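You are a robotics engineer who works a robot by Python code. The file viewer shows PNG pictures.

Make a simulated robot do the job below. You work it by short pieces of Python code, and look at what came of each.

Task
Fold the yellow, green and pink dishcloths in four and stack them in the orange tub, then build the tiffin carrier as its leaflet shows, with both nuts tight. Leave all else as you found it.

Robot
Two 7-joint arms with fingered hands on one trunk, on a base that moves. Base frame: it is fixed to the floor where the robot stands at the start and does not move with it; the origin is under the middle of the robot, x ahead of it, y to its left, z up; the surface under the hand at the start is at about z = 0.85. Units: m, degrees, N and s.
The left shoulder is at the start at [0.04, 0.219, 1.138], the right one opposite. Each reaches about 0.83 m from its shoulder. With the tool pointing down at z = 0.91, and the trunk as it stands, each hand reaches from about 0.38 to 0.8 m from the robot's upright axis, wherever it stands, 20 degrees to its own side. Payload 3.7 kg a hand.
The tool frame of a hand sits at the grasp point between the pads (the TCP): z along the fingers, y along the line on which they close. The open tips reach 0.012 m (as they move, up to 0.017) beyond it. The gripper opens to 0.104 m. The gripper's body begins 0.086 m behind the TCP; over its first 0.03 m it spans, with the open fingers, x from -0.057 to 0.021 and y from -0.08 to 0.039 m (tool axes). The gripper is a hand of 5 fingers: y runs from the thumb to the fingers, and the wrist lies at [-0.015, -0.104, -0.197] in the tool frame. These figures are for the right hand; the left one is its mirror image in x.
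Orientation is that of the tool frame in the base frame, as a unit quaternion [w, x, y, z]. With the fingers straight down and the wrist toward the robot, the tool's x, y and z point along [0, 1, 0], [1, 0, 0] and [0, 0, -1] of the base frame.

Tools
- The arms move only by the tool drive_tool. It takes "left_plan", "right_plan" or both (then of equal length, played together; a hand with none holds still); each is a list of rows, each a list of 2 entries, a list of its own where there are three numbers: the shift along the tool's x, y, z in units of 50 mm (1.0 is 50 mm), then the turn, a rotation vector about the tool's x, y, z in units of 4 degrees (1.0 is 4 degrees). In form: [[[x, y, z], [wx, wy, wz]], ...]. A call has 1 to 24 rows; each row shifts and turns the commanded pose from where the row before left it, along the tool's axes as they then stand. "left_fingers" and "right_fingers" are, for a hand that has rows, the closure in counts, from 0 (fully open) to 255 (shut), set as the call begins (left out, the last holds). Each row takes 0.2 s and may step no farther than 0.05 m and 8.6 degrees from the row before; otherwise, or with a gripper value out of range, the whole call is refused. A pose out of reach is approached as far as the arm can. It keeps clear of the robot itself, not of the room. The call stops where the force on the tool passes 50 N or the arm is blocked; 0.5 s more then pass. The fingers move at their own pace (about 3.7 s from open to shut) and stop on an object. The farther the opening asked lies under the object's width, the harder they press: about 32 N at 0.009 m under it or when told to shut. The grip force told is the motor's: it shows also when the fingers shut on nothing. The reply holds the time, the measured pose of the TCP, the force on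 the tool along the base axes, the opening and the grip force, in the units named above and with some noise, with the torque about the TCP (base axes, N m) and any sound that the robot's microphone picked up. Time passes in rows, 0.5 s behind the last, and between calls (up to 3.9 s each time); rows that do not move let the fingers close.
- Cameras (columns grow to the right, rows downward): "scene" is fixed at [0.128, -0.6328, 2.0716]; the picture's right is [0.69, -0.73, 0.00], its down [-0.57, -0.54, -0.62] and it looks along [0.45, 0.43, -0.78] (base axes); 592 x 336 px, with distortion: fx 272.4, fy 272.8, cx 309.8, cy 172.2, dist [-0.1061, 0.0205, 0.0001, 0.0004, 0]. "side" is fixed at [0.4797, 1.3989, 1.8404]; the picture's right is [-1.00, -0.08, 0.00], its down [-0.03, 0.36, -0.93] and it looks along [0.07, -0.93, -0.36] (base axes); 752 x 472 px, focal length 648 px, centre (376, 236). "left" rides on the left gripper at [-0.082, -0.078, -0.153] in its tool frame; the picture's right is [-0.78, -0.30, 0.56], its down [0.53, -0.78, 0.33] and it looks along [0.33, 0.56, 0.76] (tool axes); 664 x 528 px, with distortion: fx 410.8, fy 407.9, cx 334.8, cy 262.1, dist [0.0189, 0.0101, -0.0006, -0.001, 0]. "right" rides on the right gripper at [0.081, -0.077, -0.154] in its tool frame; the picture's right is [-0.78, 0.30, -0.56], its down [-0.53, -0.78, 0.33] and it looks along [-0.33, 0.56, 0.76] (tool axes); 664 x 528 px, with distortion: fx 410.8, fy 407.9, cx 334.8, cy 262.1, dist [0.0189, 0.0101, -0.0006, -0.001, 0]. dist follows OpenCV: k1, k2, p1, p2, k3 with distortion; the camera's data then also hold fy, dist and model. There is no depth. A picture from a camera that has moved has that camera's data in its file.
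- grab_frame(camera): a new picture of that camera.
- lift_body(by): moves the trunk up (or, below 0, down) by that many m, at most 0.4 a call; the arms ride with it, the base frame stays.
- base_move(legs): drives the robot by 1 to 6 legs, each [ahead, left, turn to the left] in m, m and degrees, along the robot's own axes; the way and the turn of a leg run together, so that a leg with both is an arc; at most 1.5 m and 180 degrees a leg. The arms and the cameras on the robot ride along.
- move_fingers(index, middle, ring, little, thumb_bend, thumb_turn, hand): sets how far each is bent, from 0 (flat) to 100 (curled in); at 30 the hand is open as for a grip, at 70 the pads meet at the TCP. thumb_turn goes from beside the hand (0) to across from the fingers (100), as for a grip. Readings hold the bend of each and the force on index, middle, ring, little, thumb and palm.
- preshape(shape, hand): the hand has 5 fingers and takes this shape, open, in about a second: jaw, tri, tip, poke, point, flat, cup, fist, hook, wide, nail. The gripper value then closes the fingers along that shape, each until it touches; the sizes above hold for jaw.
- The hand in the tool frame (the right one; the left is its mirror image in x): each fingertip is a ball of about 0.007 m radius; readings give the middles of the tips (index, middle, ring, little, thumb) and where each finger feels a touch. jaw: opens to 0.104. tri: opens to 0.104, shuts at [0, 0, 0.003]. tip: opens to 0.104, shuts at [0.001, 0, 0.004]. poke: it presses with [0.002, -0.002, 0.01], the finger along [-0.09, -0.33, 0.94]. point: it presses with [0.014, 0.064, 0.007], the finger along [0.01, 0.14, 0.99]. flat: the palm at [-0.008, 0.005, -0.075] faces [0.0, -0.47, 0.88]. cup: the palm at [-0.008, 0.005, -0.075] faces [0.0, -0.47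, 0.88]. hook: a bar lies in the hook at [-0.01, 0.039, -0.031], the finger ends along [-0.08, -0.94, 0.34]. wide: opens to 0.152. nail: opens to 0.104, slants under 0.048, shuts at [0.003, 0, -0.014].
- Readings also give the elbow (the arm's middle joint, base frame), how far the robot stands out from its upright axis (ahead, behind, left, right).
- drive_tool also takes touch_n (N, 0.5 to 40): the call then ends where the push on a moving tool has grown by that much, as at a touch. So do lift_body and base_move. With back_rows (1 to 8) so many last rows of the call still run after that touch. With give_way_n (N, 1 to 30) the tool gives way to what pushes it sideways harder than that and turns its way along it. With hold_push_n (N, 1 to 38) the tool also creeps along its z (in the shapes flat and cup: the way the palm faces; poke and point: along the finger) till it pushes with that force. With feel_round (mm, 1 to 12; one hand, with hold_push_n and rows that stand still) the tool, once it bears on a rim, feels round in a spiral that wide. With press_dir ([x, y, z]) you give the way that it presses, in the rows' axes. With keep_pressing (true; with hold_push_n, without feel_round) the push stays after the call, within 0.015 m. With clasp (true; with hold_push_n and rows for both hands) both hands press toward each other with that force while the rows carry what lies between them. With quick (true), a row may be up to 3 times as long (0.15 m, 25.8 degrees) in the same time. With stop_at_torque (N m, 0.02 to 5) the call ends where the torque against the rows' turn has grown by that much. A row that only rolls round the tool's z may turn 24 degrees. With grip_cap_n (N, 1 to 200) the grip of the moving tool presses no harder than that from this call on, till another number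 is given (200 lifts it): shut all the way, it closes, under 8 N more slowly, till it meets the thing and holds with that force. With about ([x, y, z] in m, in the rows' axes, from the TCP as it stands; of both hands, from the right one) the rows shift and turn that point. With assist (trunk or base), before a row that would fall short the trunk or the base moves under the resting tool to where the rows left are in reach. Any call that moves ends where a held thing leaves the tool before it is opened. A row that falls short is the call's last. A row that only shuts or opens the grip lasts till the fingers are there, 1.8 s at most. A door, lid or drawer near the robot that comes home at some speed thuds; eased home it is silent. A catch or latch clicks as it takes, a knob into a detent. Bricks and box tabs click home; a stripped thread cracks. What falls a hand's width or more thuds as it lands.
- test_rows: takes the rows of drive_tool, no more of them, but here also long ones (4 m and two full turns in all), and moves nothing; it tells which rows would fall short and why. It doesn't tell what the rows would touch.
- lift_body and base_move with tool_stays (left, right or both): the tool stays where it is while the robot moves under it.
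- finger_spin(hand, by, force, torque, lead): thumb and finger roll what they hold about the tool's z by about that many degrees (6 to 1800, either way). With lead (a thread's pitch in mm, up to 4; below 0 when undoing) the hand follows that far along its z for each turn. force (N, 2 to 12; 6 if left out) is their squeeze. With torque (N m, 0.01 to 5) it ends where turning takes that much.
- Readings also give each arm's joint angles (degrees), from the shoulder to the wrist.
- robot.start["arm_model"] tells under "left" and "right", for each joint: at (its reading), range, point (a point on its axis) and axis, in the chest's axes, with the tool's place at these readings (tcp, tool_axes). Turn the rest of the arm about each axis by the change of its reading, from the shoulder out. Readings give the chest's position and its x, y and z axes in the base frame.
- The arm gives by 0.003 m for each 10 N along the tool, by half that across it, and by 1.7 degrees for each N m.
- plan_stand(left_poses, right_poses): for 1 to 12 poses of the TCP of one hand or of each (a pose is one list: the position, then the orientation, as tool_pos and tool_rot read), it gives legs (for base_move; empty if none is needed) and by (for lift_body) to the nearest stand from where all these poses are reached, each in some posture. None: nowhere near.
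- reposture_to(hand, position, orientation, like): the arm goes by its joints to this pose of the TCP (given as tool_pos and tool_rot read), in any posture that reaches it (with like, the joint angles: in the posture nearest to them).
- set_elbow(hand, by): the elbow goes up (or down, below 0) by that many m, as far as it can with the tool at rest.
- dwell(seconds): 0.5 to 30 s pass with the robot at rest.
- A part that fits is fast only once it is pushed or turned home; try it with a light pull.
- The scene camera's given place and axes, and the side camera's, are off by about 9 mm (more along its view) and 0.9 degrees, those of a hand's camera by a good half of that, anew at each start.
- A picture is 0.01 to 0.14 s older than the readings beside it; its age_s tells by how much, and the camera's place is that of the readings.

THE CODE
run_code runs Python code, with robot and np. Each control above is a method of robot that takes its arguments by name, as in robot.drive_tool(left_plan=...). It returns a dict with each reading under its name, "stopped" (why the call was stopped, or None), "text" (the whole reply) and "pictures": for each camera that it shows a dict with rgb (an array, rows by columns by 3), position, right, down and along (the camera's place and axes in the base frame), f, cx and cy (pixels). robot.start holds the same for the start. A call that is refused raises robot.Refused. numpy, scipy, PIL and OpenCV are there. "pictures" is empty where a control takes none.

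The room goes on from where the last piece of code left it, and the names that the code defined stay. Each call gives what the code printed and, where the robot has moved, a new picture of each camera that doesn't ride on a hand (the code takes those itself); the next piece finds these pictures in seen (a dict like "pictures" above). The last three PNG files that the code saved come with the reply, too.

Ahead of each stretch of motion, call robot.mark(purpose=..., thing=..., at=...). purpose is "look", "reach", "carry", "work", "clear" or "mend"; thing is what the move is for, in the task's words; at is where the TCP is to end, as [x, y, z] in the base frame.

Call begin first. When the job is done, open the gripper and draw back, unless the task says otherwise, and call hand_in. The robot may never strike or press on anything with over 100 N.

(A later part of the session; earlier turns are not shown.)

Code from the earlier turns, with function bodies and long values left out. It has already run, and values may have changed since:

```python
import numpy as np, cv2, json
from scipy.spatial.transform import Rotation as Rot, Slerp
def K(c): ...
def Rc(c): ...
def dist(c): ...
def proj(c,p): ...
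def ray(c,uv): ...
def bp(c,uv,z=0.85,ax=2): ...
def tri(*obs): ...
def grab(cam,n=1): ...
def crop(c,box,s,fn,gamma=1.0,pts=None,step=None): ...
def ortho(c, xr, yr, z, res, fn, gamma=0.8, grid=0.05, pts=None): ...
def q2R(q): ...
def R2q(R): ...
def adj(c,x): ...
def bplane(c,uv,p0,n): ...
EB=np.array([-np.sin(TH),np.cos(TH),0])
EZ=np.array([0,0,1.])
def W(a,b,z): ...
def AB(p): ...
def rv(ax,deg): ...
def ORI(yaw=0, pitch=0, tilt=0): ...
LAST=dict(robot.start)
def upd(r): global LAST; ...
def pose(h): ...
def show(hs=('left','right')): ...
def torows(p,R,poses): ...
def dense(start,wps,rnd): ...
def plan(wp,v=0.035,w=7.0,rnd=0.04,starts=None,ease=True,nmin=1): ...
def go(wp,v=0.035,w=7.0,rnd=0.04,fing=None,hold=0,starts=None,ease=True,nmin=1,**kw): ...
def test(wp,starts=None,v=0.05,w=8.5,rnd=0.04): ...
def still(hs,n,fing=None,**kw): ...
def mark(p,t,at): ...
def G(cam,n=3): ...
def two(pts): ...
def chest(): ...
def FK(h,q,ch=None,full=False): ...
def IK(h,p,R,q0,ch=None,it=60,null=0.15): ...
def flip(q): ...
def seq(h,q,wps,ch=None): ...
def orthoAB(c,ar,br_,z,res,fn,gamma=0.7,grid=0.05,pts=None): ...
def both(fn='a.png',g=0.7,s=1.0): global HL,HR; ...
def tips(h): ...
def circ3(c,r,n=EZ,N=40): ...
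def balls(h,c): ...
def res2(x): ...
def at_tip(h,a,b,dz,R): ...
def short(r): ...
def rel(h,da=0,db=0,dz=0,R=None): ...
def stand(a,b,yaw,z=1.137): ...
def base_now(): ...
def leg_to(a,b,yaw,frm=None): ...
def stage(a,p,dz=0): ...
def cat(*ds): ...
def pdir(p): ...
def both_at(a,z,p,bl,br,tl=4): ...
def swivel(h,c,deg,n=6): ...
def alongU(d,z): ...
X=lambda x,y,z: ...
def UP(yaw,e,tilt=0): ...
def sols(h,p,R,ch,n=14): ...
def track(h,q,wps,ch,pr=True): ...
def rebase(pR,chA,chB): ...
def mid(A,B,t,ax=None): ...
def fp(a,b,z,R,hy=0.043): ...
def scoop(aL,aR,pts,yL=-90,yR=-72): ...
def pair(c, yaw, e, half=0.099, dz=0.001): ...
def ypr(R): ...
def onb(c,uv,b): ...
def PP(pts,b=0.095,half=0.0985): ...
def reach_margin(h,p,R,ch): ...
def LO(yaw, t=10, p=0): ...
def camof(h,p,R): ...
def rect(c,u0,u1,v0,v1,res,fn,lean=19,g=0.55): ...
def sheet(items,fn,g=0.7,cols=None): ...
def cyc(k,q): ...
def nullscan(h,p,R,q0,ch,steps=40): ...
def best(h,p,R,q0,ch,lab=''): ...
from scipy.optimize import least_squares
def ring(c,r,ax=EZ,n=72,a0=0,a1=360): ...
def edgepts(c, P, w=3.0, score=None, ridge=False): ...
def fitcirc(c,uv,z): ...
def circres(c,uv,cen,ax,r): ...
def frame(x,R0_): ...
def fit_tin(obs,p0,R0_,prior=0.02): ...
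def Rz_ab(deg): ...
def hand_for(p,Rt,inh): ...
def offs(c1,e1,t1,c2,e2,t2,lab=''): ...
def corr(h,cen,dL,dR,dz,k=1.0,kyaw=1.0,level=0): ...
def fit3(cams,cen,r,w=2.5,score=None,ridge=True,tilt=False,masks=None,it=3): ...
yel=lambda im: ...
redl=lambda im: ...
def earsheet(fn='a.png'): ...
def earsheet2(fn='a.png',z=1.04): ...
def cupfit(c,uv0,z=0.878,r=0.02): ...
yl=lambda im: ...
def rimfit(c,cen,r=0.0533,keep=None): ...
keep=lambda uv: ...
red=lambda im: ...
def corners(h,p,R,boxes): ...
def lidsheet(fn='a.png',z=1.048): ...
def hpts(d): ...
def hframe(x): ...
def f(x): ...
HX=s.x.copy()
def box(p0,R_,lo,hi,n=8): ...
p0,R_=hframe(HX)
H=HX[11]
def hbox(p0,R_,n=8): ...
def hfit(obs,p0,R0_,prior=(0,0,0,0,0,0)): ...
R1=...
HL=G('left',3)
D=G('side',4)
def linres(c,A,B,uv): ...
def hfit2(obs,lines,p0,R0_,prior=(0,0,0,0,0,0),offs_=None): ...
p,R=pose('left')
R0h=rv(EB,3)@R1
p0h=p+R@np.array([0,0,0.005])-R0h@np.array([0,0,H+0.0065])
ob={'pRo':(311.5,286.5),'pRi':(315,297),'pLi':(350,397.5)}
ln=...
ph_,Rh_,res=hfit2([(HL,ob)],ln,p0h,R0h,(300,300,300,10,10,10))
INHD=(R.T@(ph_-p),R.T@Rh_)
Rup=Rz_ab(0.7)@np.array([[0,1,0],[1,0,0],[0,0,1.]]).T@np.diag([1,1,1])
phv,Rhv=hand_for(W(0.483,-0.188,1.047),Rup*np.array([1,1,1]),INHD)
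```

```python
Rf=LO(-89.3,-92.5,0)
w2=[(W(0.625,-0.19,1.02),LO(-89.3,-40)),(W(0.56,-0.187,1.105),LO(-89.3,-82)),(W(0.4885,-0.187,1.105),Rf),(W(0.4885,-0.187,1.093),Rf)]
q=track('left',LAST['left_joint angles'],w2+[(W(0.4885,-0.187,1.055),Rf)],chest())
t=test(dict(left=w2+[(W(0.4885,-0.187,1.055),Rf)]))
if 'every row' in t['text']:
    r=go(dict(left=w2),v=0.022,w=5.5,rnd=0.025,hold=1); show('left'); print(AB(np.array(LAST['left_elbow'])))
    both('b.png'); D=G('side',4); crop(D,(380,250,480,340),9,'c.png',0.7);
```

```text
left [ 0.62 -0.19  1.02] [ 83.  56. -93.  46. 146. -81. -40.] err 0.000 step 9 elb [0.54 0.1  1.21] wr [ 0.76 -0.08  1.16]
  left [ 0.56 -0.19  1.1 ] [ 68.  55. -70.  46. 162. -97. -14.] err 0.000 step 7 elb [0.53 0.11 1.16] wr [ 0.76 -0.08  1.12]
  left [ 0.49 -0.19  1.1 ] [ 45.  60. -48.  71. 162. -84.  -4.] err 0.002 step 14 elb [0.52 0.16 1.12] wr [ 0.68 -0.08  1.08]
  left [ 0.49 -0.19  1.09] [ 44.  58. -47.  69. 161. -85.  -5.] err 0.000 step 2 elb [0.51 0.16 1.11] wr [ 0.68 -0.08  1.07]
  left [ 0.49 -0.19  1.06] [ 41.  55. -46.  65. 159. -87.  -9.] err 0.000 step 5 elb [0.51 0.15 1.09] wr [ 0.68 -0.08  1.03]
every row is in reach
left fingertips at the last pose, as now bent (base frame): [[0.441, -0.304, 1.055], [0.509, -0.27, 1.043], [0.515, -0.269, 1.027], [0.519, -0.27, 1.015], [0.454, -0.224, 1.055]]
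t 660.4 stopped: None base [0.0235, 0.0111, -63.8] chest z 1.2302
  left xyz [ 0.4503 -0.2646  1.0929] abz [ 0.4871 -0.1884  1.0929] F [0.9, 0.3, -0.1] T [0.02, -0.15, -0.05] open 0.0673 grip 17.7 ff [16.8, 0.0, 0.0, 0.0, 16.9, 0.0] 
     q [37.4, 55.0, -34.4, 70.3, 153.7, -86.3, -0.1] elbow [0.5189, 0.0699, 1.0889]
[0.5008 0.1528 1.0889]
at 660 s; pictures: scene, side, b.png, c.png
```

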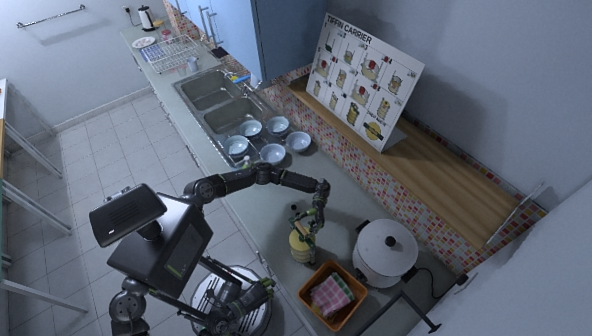

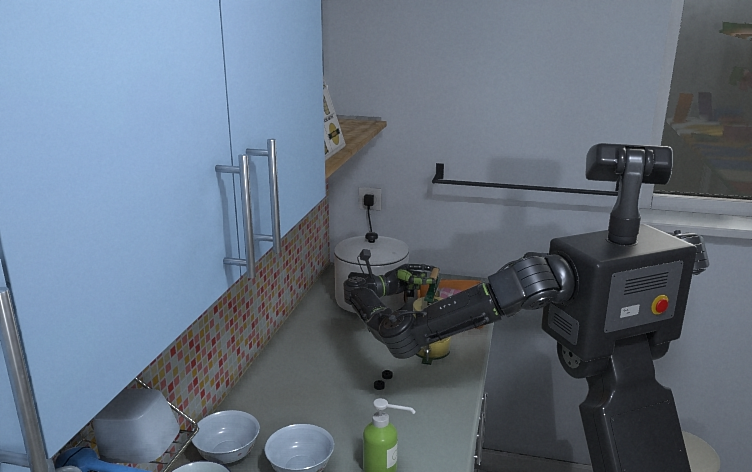

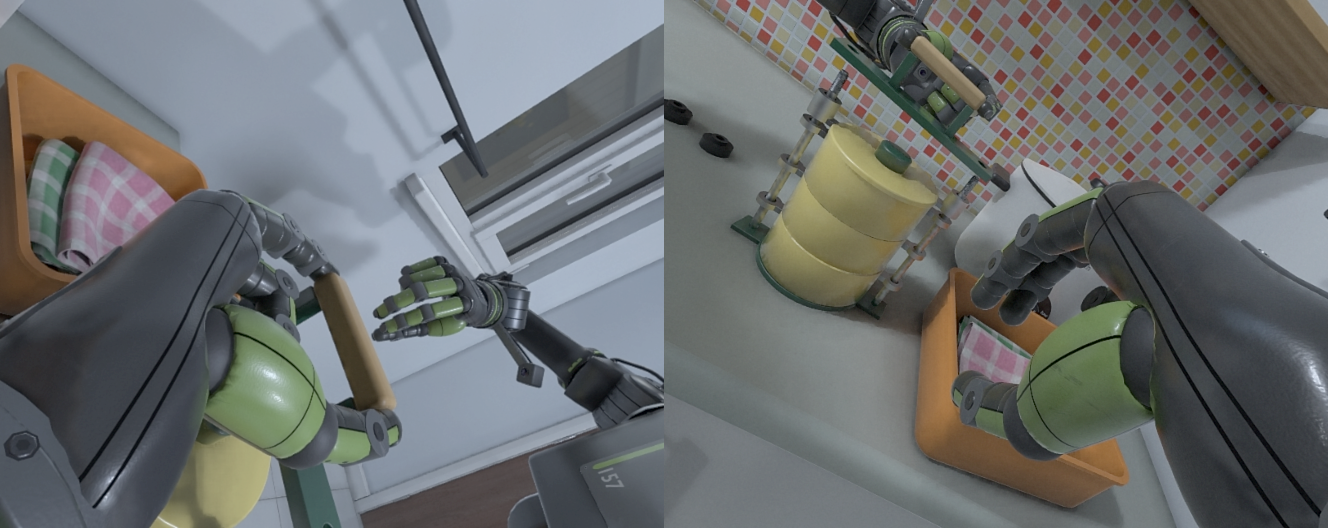

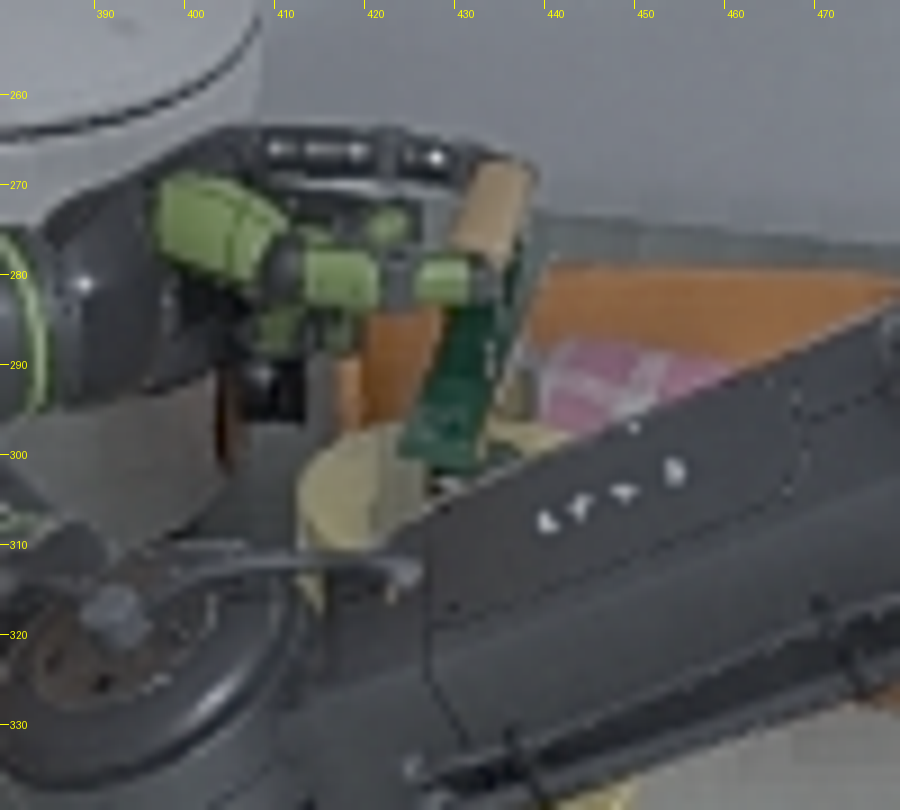

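```python
HL=G('left',5);HR=G('right',6);D=G('side',8)
p,R=pose('left'); ph_=p+R@INHD[0]; Rh_=R@INHD[1]
crop(HR,(155,20,265,130),9,'a.png',0.55); crop(HR,(255,85,345,205),8.5,'c.png',0.55)
sheet([(D,(431,288),22,16),(HL,(290,485),44,8)],'b.png',g=0.55,cols=2)
```

```text
at 660 s; pictures: c.png, _x.png, b.png
```

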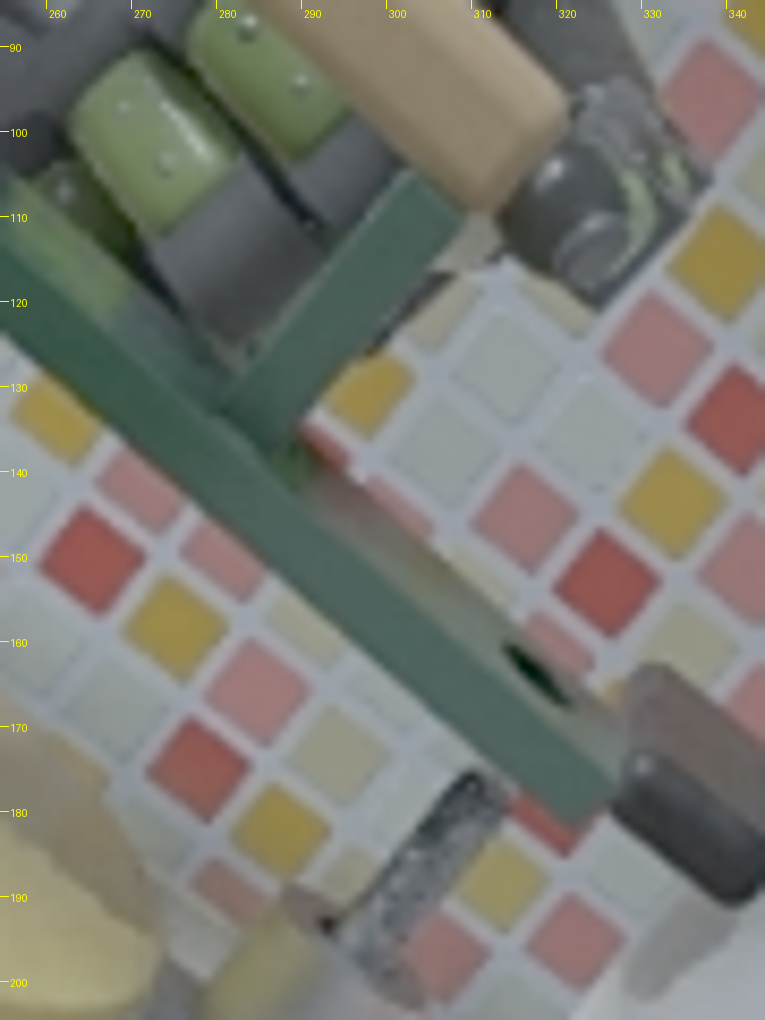

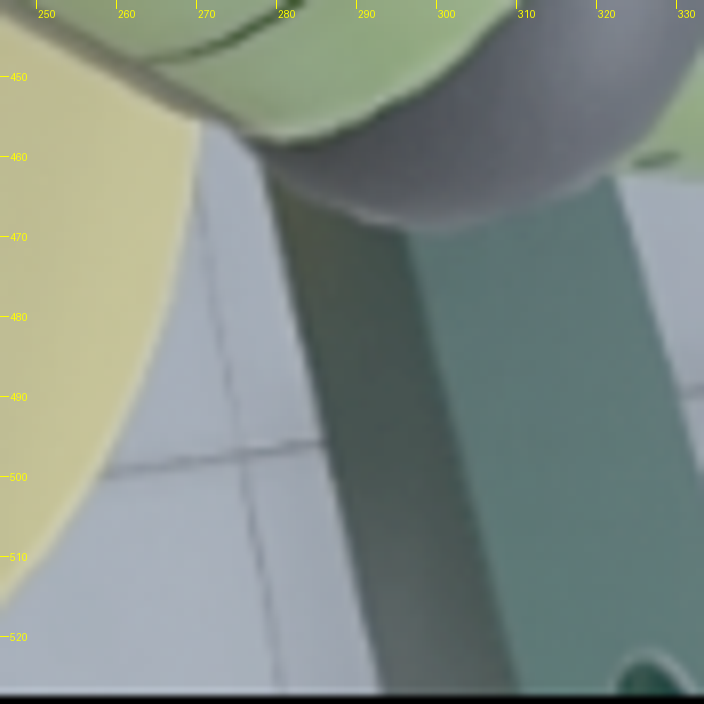

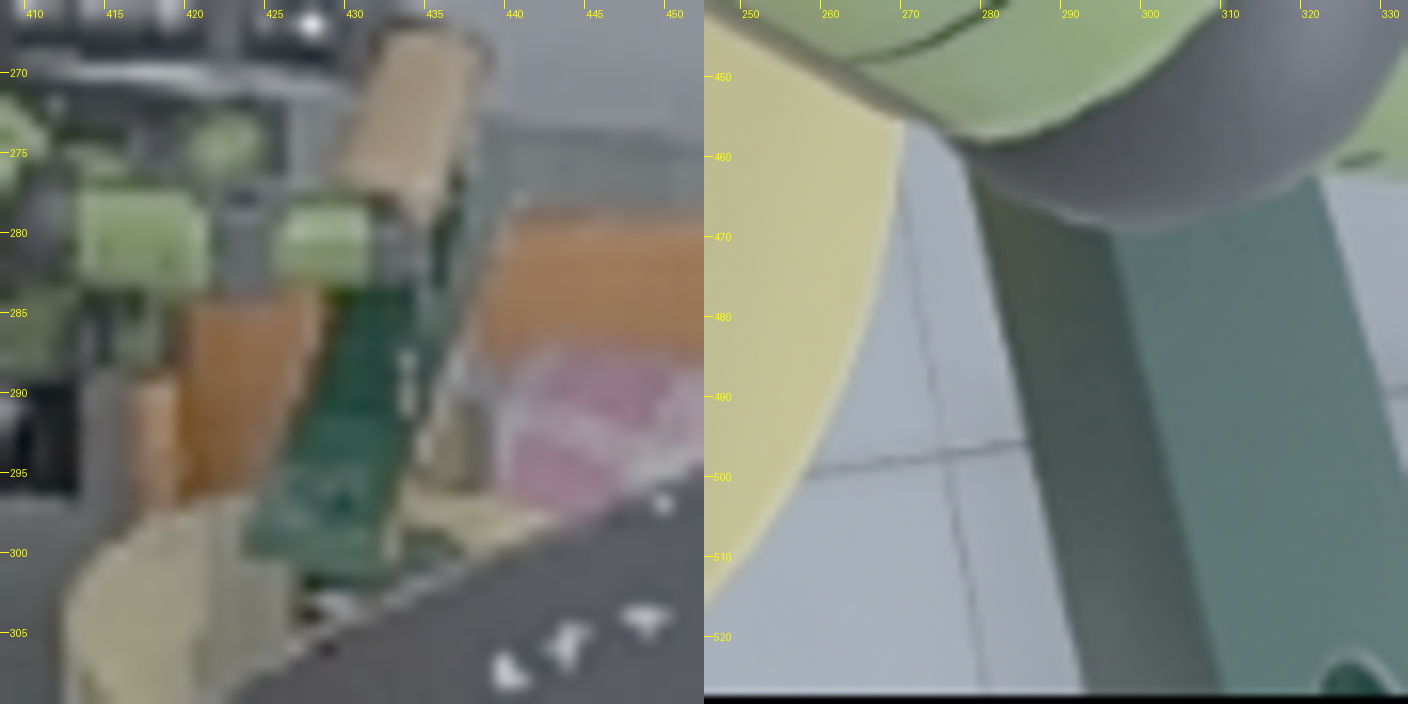

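```python
S=G('scene',8)
crop(HR,(155,20,265,130),9,'a.png',0.5)
u=proj(S,W(0.483,-0.188,1.05))[0]; sheet([(S,u,24,16)],'c.png',g=0.55)
crop(HL,(270,250,410,440),5,'b.png',0.5);
```

```text
at 660 s; pictures: _x.png, c.png, b.png
```

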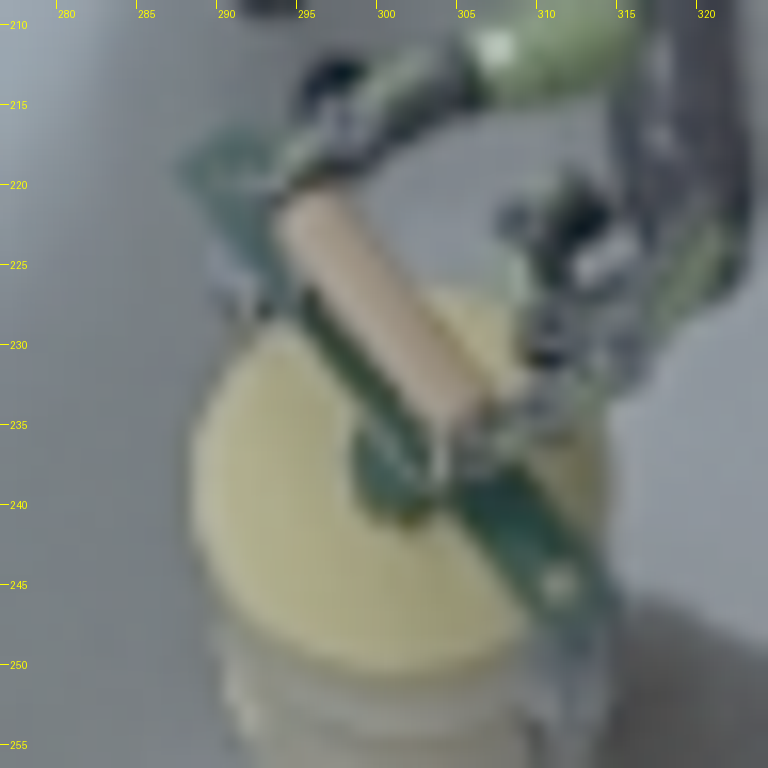

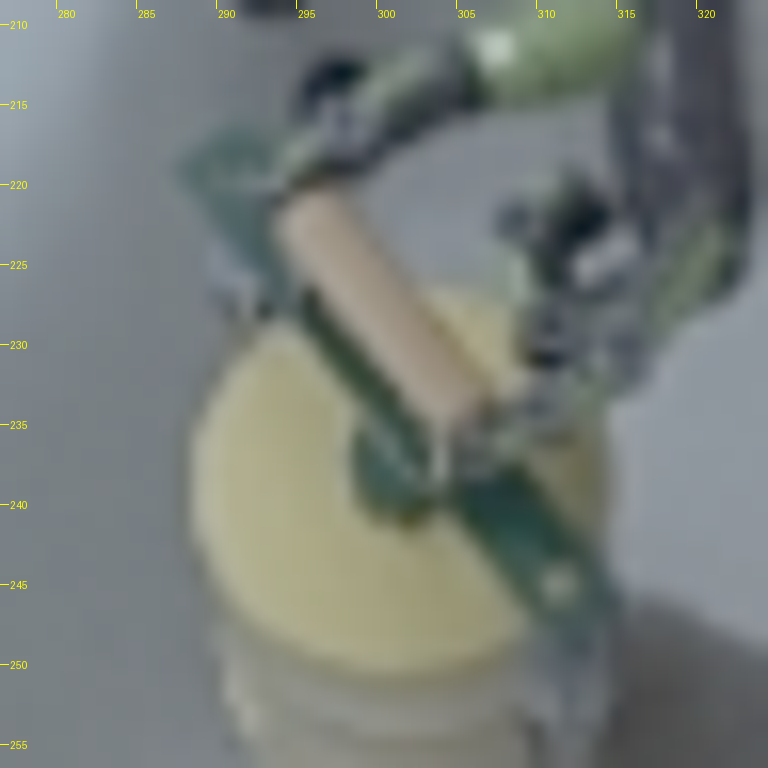

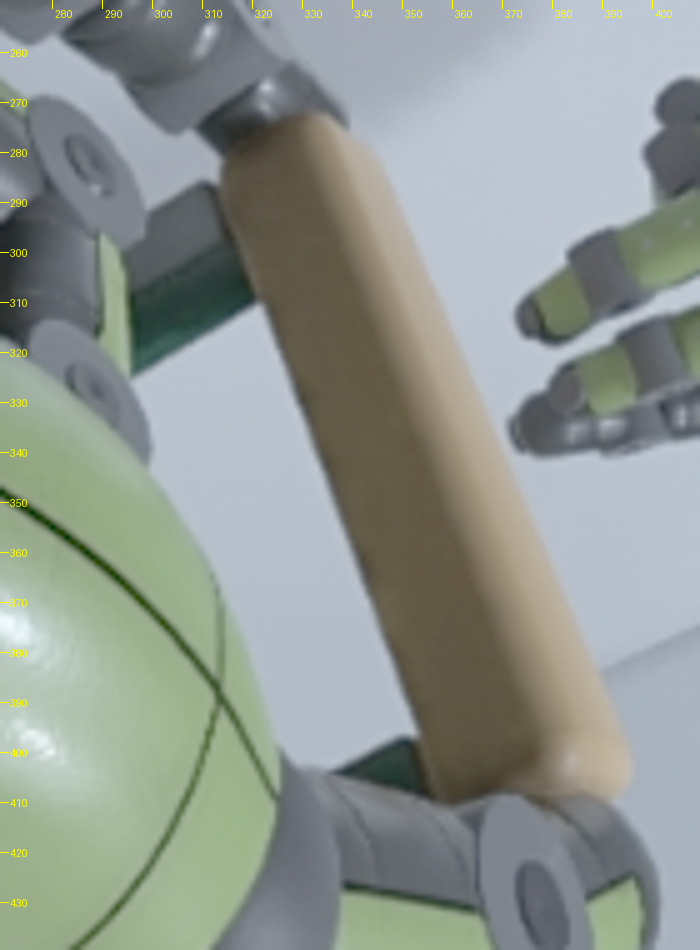

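View a.png

```text
The path a.png is not an absolute path, it should start with `/`. Maybe you meant /a.png?
```

```python
crop(HR,(155,20,265,130),9,'a.png',0.5);
```

```text
at 660 s; pictures: a.png
```

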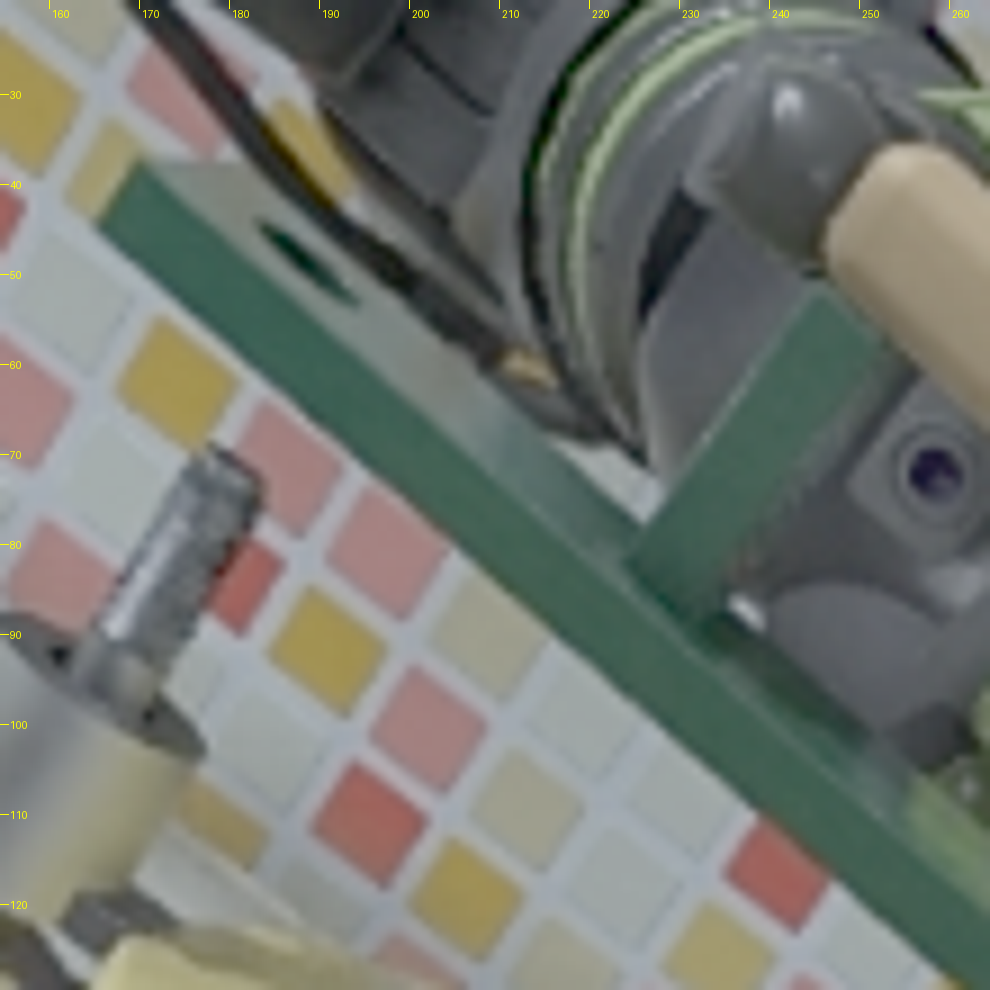

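```python
def hjoint(obs,lines,p0,R0_):
    def f(x,ret=False):
        dims=HX[5:12].copy(); dims[0]+=x[12]
        P=hpts(dims); L,Wd,t,po,pt,pw,H=dims
        P.update({'hR0':(-0.0701,0,0),'R0c':(-L/2,-Wd/2,0),'pRob':(-po,-pw/2,H),'pLib':(po-pt,-pw/2,H),'pRic':(-po+pt,-pw/2,H)})
        p=p0+x[:3]; R_=Rot.from_rotvec(x[3:6]).as_matrix()@R0_; o=[]
        def T(k,c):
            if c is HL: return p+x[6:9]+Rot.from_rotvec(x[9:12]).as_matrix()@R_@np.array(P[k])
            return p+R_@np.array(P[k])
        if ret: return p,R_,T('hL',None),T('hR',None)
        for c,ob in obs:
            for k,uv in ob.items(): o+=list((proj(c,T(k,c))[0]-np.array(uv))*(2 if k[0]=='h' and c is not S else 1))
        for c,k1,k2,uv in lines: o.append(linres(c,T(k1,c),T(k2,c),uv))
        return np.r_[o,x[6:9]/0.004*0.4,x[9:12]/0.008*0.4,x[12]/0.001*0.4]
    s=least_squares(f,np.zeros(13),loss='soft_l1',x_scale=[.001]*3+[.02]*3+[.001]*3+[.02]*3+[.001])
    cov=np.linalg.inv(s.jac.T@s.jac)*0.16
    print('res',np.round(s.fun,1)); print('HL off',np.round(AB(s.x[6:9])*1000,1),np.round(np.degrees(AB(s.x[9:12])),2),'sd',np.round(np.sqrt(np.diag(cov))[:3]*1000,2),np.round(np.degrees(np.sqrt(np.diag(cov))[3:6]),2))
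    return f(s.x,True)
obs=[(HR,{'Ltc':(170,37.3),'L0c':(165,44.3),'Ltt':(181.5,37.5),'hL':(188.8,49),'R0c':(322.3,182),'Rtc':(326.5,176.3),'hR':(317.5,164),'pLob':(245.7,52),'pLib':(252.5,57.7),'pRic':(303,104.3),'pRob':(309,110)}),
     (HL,{'pRo':(312,286.3),'pRi':(315,297),'pLi':(350.5,397)}),(D,{'hL':(429.5,296.5),'L0c':(432.5,302),'Ltt':(423.7,298.3)})]
ln=[(HL,'L0t','R0t',(278.7,462)),(HL,'L0t','R0t',(293,527)),(HL,'Ltt','Rtt',(296.3,470)),(HL,'Ltt','Rtt',(310.5,527)),(HL,'Ltc','Rtc',(322.3,463)),(HL,'Ltc','Rtc',(333,500))]
pj,Rj,hL,hR=hjoint(obs,ln,ph_,Rh_)
TL=W(0.4819,-0.1187,1.0345); TR=W(0.4833,-0.2582,1.0334)
print(AB(pj),'u',AB(Rj[:,0]),'w',AB(Rj[:,2])); print('left',np.round(AB(hL-TL)*1000,1),'right',np.round(AB(hR-TR)*1000,1))
print('S hole',proj(S,hR),proj(S,hL))
sheet([(D,(431,288),22,16,hbox(pj,Rj,5)),(S,proj(S,W(0.483,-0.188,1.05))[0],22,16,np.r_[hbox(pj,Rj,5),[hR]])],'b.png',g=0.55,cols=2)
```

```text
res [-0.1 -0.4  0.2  0.5 -0.5 -0.1  0.5  0.4 -0.6  0.3  0.5  0.3  0.1 -0.2 -0.5 -1.7 -0.2 -0.8 -0.1  0.2  0.3  0.4 -0.7 -0.1  0.2  0.2  0.3 -0.1 -0.4  0.6  0.1
 -0.2  0.6 -0.3 -0.   0.3 -0.1 -0.2  0.1 -0.  -0.2 -0.4  0.3 -0.9 -0.  -0.5 -0.8]
HL off [-1.3 -3.8  3.1] [-1.04 -0.18 -0.52] sd [0.52 0.11 0.14] [0.12 0.45 0.34]
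[ 0.4826 -0.1858  1.0422] u [-0.0114  0.9984  0.0554] w [-0.0482 -0.0558  0.9973]
left [-0.5  2.5 18.9] right [-0.3  2.  12.3]
S hole [[311.391  245.3377]] [[290.9945 219.9736]]
at 660 s; pictures: _x.png, b.png
```

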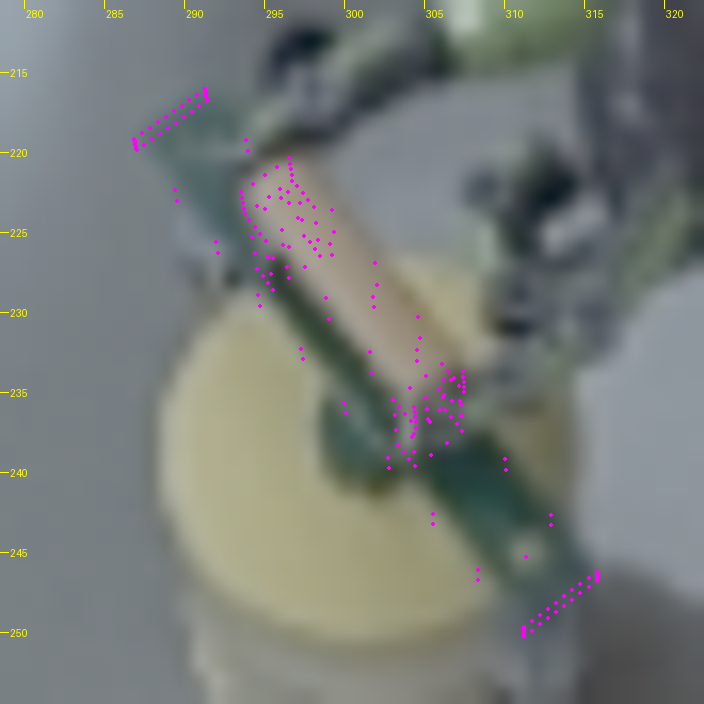

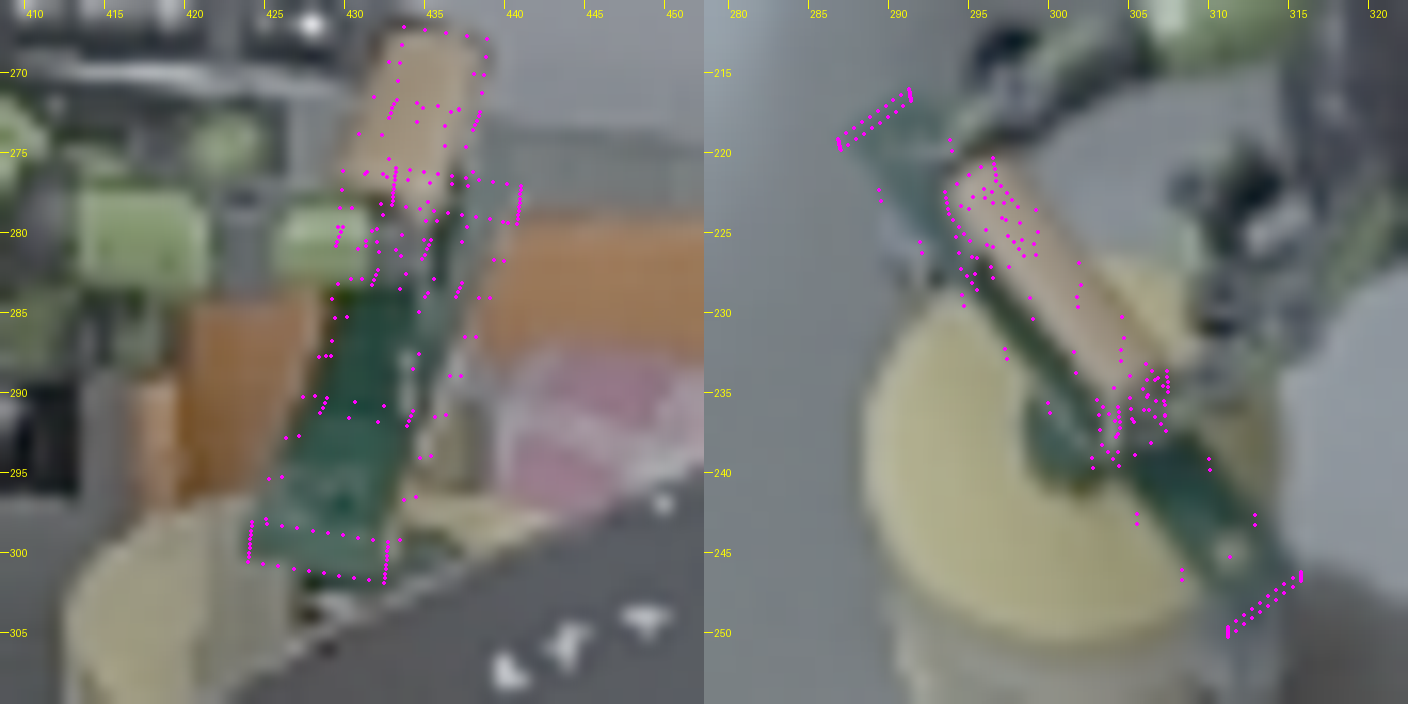

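```python
def hcorr(pj,Rj,dz):
    u=(TL-TR); u/=np.linalg.norm(u); w=EZ-u*(u@EZ); w/=np.linalg.norm(w); v=np.cross(u,w)
    Rt=np.c_[u,v,w]
    if np.linalg.det(Rt)*np.linalg.det(Rj)<0: Rt[:,1]*=-1
    M=Rt@Rj.T; p,R=pose('left'); c=(TL+TR)/2+EZ*dz
    print('turn',np.round(np.degrees(AB(Rot.from_matrix(M).as_rotvec())),2),'shift',np.round(AB(c-pj)*1000,1))
    return c+M@(p-pj),M@R
p1,R1=hcorr(pj,Rj,0.0035)
t=test(dict(left=[(p1,R1),(p1-EZ*0.03,R1)]))
r=go(dict(left=[(p1,R1)]),v=0.003,w=1.5,hold=1,touch_n=2.5); show('left')
HL=G('left',5);HR=G('right',6);D=G('side',8);S=G('scene',8)
sheet([(HR,(183,58),28,11),(HR,(313,170),28,11),(D,(431,291),20,15),(HL,(300,490),38,8)],'a.png',g=0.55,cols=2)
```

```text
turn [-2.75  2.77  0.01] shift [ 0.  -2.6 -4.7]
every row is in reach
left fingertips at the last pose, as now bent (base frame): [[0.444, -0.304, 1.06], [0.511, -0.271, 1.044], [0.516, -0.272, 1.027], [0.519, -0.272, 1.015], [0.456, -0.224, 1.058]]
t 661.9 stopped: None base [0.0235, 0.0111, -63.8] chest z 1.2307
  left xyz [ 0.4533 -0.2656  1.088 ] abz [ 0.4903 -0.1889  1.088 ] F [0.6, 0.0, 0.0] T [0.02, -0.17, -0.08] open 0.0673 grip 18.1 ff [16.9, 0.1, 0.0, 0.0, 16.9, 0.1] 
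     q [33.6, 49.6, -25.7, 67.2, 150.1, -90.0, 1.0] elbow [0.5048, 0.059, 1.065]
at 662 s; pictures: scene, side, _x.png, a.png
```

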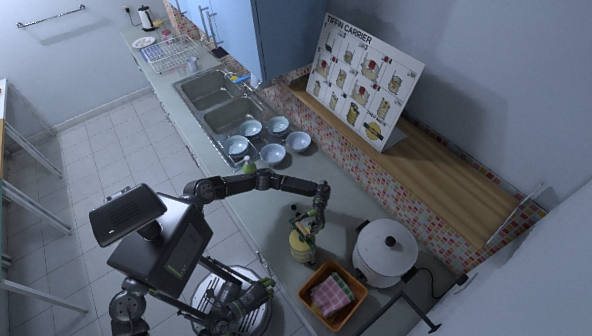

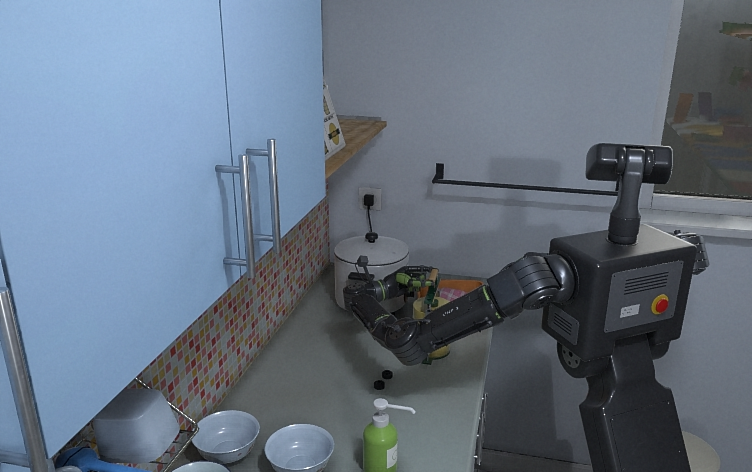

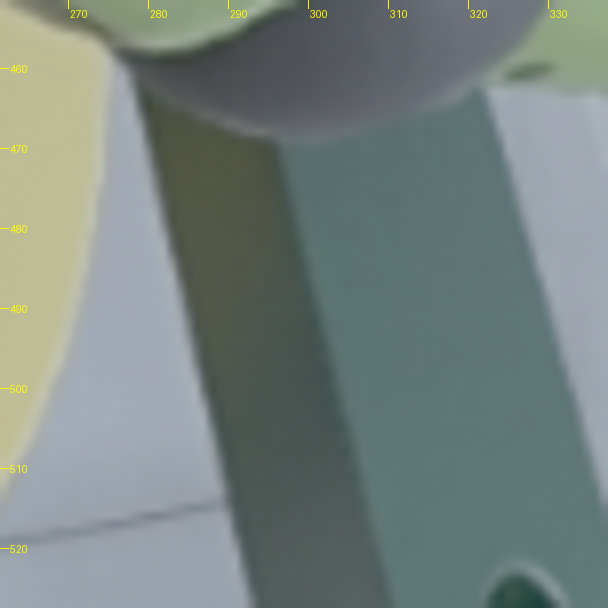

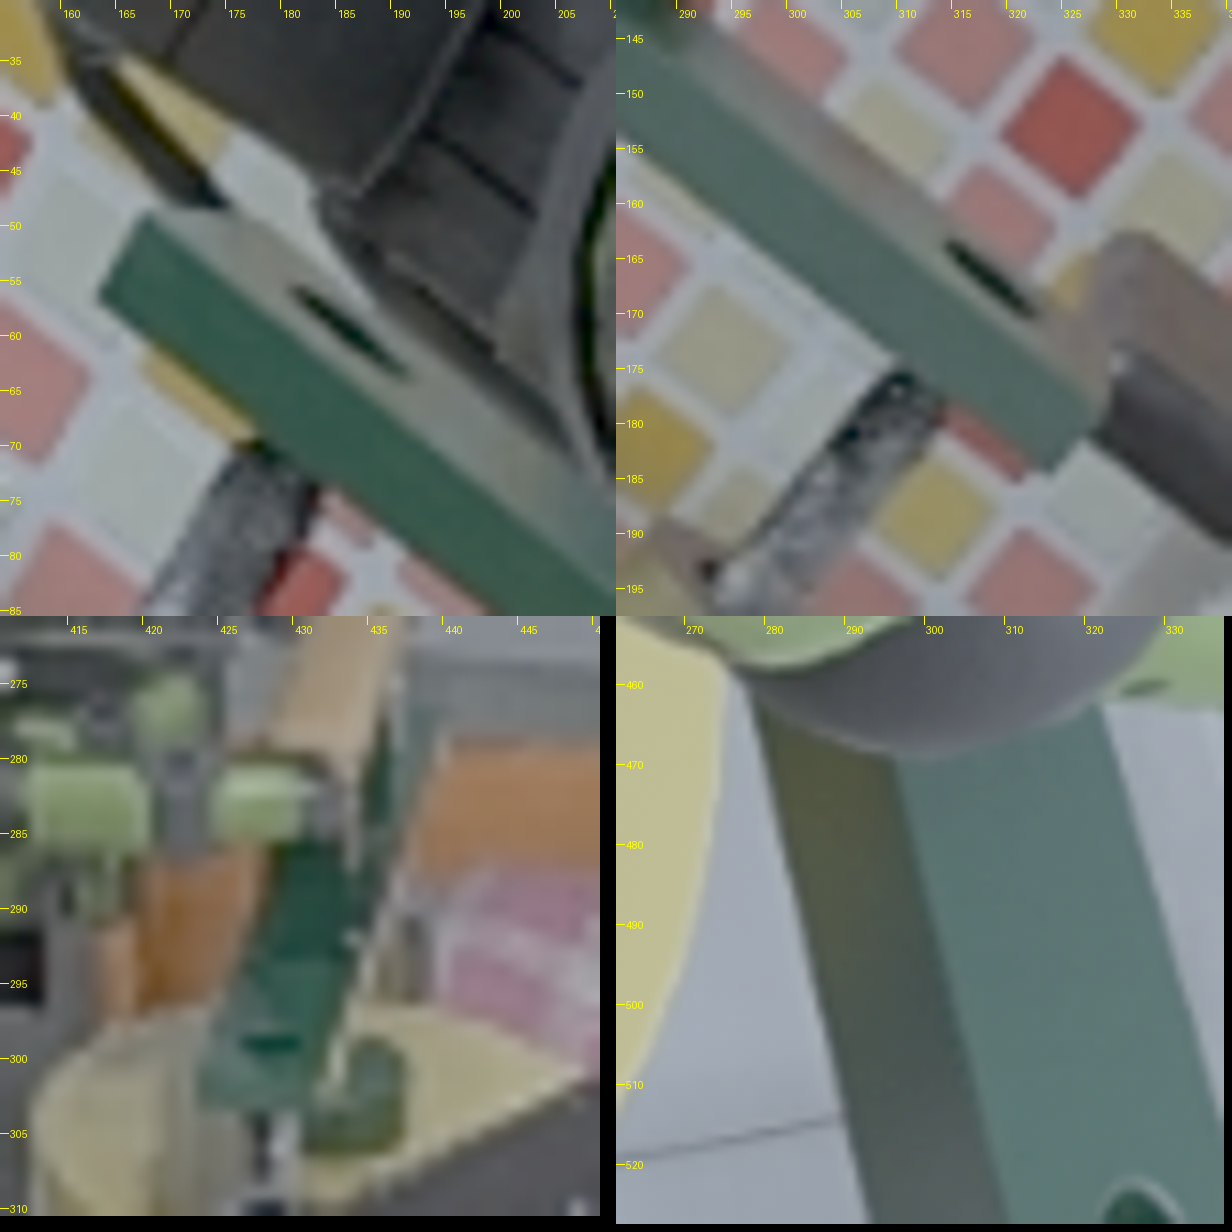

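```python
p,R=pose('left')
r=go(dict(left=[(p+W(-0.0005,0,-0.003),R),(p+W(-0.0005,0,-0.034),R)]),v=0.003,rnd=0.001,touch_n=3); show('left'); print(LAST['left_touch'])
HL=G('left',3);HR=G('right',4);D=G('side',4)
sheet([(HR,(175,78),38,8),(HR,(305,185),38,8)],'a.png',g=0.55,cols=2); both('b.png')
```

```text
STOP stopped in row 12 (left hand): the force on the tool changed by as much as was asked; the commanded pose now lies on the row's line, as far along as the tool got
t 664.7 stopped: stopped in row 12 (left hand): the force on the tool changed by as much as was asked; the commanded pose now lies on the row's line, as far along as the tool got base [0.0235, 0.0111, -63.8] chest z 1.2297
  left xyz [ 0.4524 -0.2661  1.0634] abz [ 0.4895 -0.1895  1.0634] F [0.4, 0.1, -0.4] T [0.0, -0.1, -0.07] open 0.064 grip 18.0 ff [17.6, 0.0, 0.0, 0.1, 17.6, 0.1] 
     q [31.8, 46.2, -22.4, 64.1, 146.0, -92.6, -0.3] elbow [0.4949, 0.0519, 1.049]
[[-0.0002, 0.0364, 0.003], None, None, None, [-0.0008, -0.0366, 0.0027]]
at 665 s; pictures: scene, side, _x.png, a.png, b.png
```

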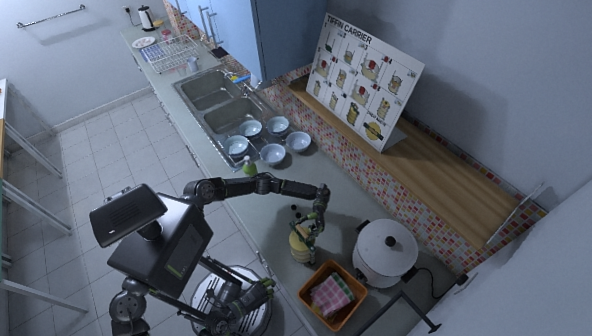

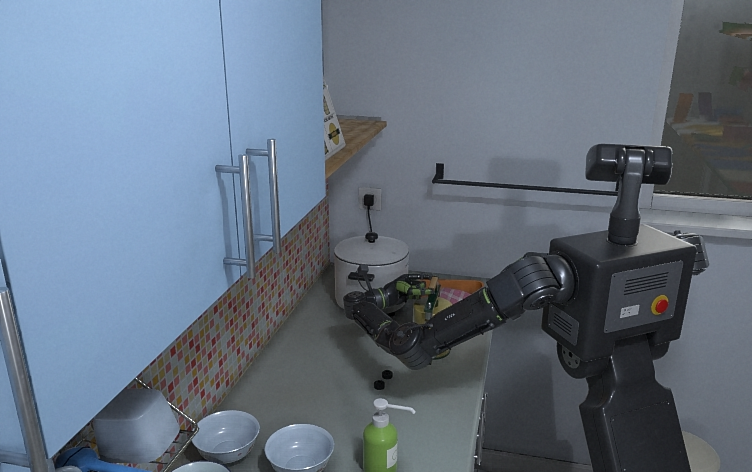

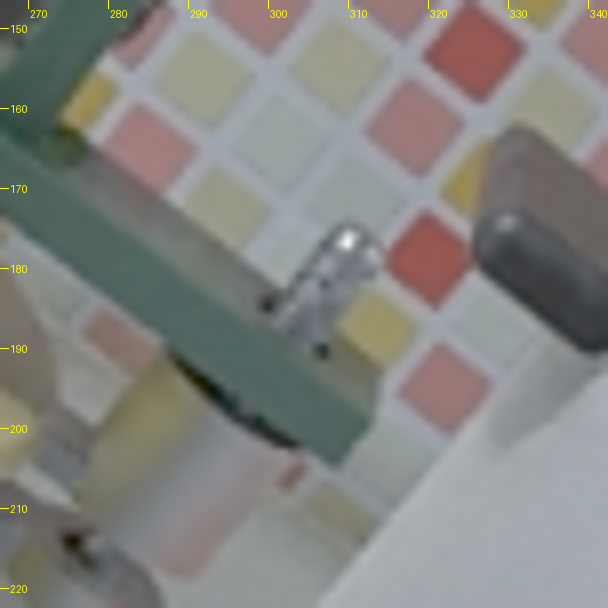

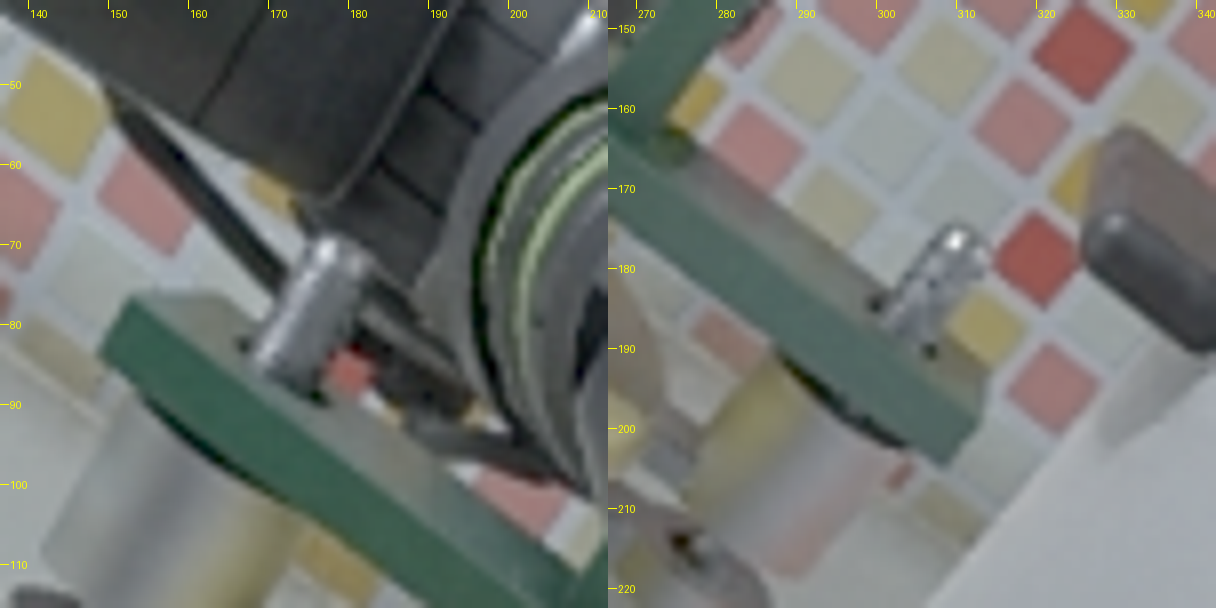

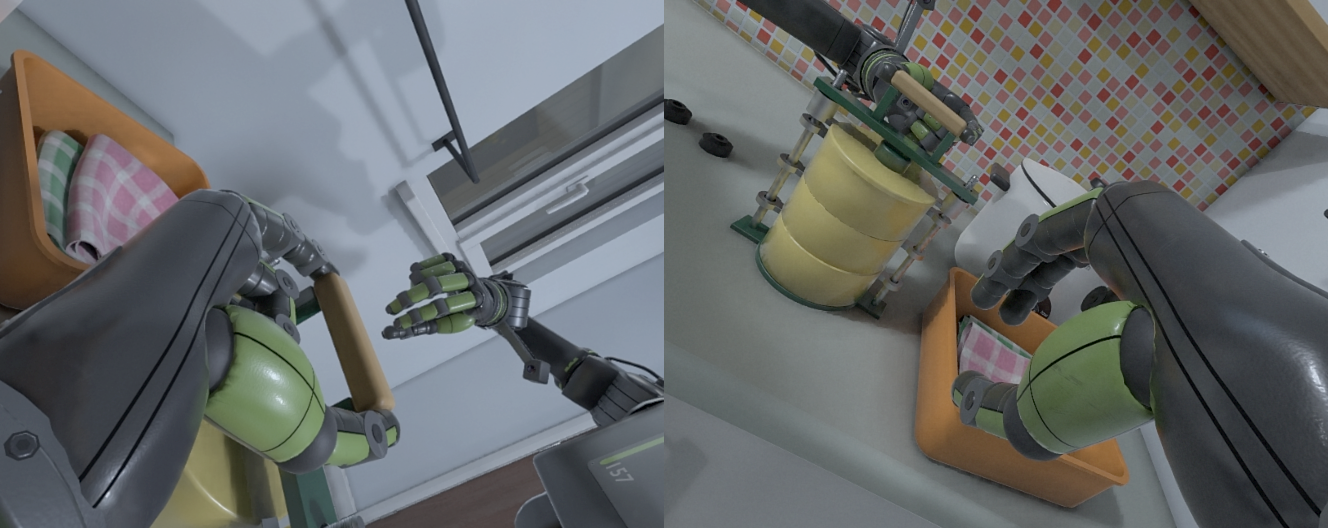

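```python
p,R=pose('left')
wL=[(p+W(0.045,0.003,0.012),R),(W(0.61,-0.09,1.03),LO(-72,-45)),(W(0.575,-0.015,0.905),LO(-49,0))]
Hh=W(0.42,-0.18,1.16)
def hoposes(yaw,Hh): # axis of hand-over points along yaw from the right hand
    d=Rz_ab(yaw)[:,0]
    return (Hh+d*0.0045,LO(yaw-90,-90)),(Hh-d*0.003,ORI(yaw,90)),d
PL,PR,d=hoposes(15,Hh); print(ypr(PL[1]),ypr(PR[1]))
w2=[(W(0.573,-0.015,0.863),LO(-49,0)),(W(0.573,-0.015,0.92),LO(-49,0)),(W(0.55,-0.08,1.1),LO(-65,-50)),PL]
q=track('left',LAST['left_joint angles'],wL+w2,chest()); test(dict(left=wL+w2))
w3=[(PR[0]-d*0.05,PR[1]),PR,(PR[0]-d*0.03,PR[1]),(W(0.483,-0.258,1.09),ORI(30,0)),(W(0.483,-0.258,1.03),ORI(30,0)),(W(0.483,-0.258,1.03),ORI(-30,0)),(W(0.483,-0.258,1.03),ORI(-90,0))]
q=track('right',LAST['right_joint angles'],w3,chest()); test(dict(right=w3));
```

```text
(array([ 0.26, -0.97,  0.  ]), array([-0.97, -0.26, -0.  ])) (array([0., 0., 1.]), array([ 0.97,  0.26, -0.  ]))
  left [ 0.53 -0.19  1.08] [  42.   43.  -23.   48.  142. -103.   -0.] err 0.000 step 9 elb [0.49 0.09 1.07] wr [ 0.73 -0.08  1.04]
  left [ 0.61 -0.09  1.03] [ 19.  72. -11.  76. 125. -77. -16.] err 0.000 step 7 elb [0.5  0.24 1.14] wr [0.72 0.06 1.16]
  left [ 0.57 -0.01  0.9 ] [-44.  62.  32. 124.  49. -55.  27.] err 0.000 step 29 elb [0.41 0.34 1.12] wr [0.52 0.07 1.1 ]
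  left [ 0.57 -0.01  0.86] [-40.  60.  22. 120.  43. -50.  28.] err 0.000 step 5 elb [0.4  0.34 1.1 ] wr [0.52 0.07 1.06]
  left [ 0.57 -0.01  0.92] [-43.  61.  34. 125.  51. -58.  26.] err 0.000 step 6 elb [0.4  0.34 1.11] wr [0.52 0.07 1.12]
  left [ 0.55 -0.08  1.1 ] [-20.  74.  33.  98. 126. -71.   3.] err 0.000 step 14 elb [0.46 0.3  1.15] wr [0.65 0.08 1.22]
  left [ 0.42 -0.18  1.16] [ 10.  62.  -4. 106. 147. -58.  16.] err 0.000 step 8 elb [0.48 0.24 1.09] wr [ 0.59 -0.03  1.15]
every row is in reach
left fingertips at the last pose, as now bent (base frame): [[0.39, -0.284, 1.159], [0.448, -0.235, 1.15], [0.455, -0.233, 1.135], [0.459, -0.232, 1.123], [0.383, -0.203, 1.159]]
  right [ 0.37 -0.19  1.16] [ 22.  10. -51. 111. -10.  14.  41.] err 0.000 step 8 elb [-0.09 -0.27  0.94] wr [ 0.18 -0.26  1.06]
  right [ 0.42 -0.18  1.16] [ 25.   2. -52. 102. -11.  15.  39.] err 0.000 step 5 elb [-0.04 -0.26  0.95] wr [ 0.23 -0.25  1.06]
  right [ 0.39 -0.19  1.16] [ 23.   6. -51. 108. -10.  14.  40.] err 0.000 step 6 elb [-0.07 -0.27  0.94] wr [ 0.2  -0.25  1.06]
  right [ 0.48 -0.26  1.09] [ 122.  -21. -144.   52.   12.   45.  123.] err 0.021 step 18 elb [ 0.12 -0.28  1.37] wr [ 0.39 -0.34  1.29]
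  right [ 0.48 -0.26  1.03] [ 114.  -21. -140.   54.    3.   38.  124.] err 0.010 step 5 elb [ 0.13 -0.29  1.34] wr [ 0.4  -0.33  1.23]
  right [ 0.48 -0.26  1.03] [ 149.  -21. -145.   79.   30.   14.  170.] err 0.227 step 15 elb [ 0.06 -0.21  1.47] wr [ 0.33 -0.27  1.36]
  right [ 0.48 -0.26  1.03] [ 168.  -21. -145.   91.   58.   25.  170.] err 0.396 step 8 elb [ 0.01 -0.14  1.51] wr [ 0.28 -0.22  1.42]
right hand would fall short: row 22, 23, 24 (row 22: joint 2 at its end (1 is at the shoulder); short by 0.0 m and 5.0 degrees; no clear posture reaches the last pose from here; it does with the base 0.071 m ahead and 0.071 to the left; it does with the tool turned by [18.0, -24.0, 0.0] degrees about the base axes; with assist the robot looks for a place from which the rows are in reach)
right fingertips at the last pose, as now bent (base frame): [[0.44, -0.355, 1.027], [0.423, -0.353, 1.027], [0.411, -0.322, 1.086], [0.399, -0.319, 1.093], [0.438, -0.311, 1.028]]
at 665 s; pictures: scene, side
```

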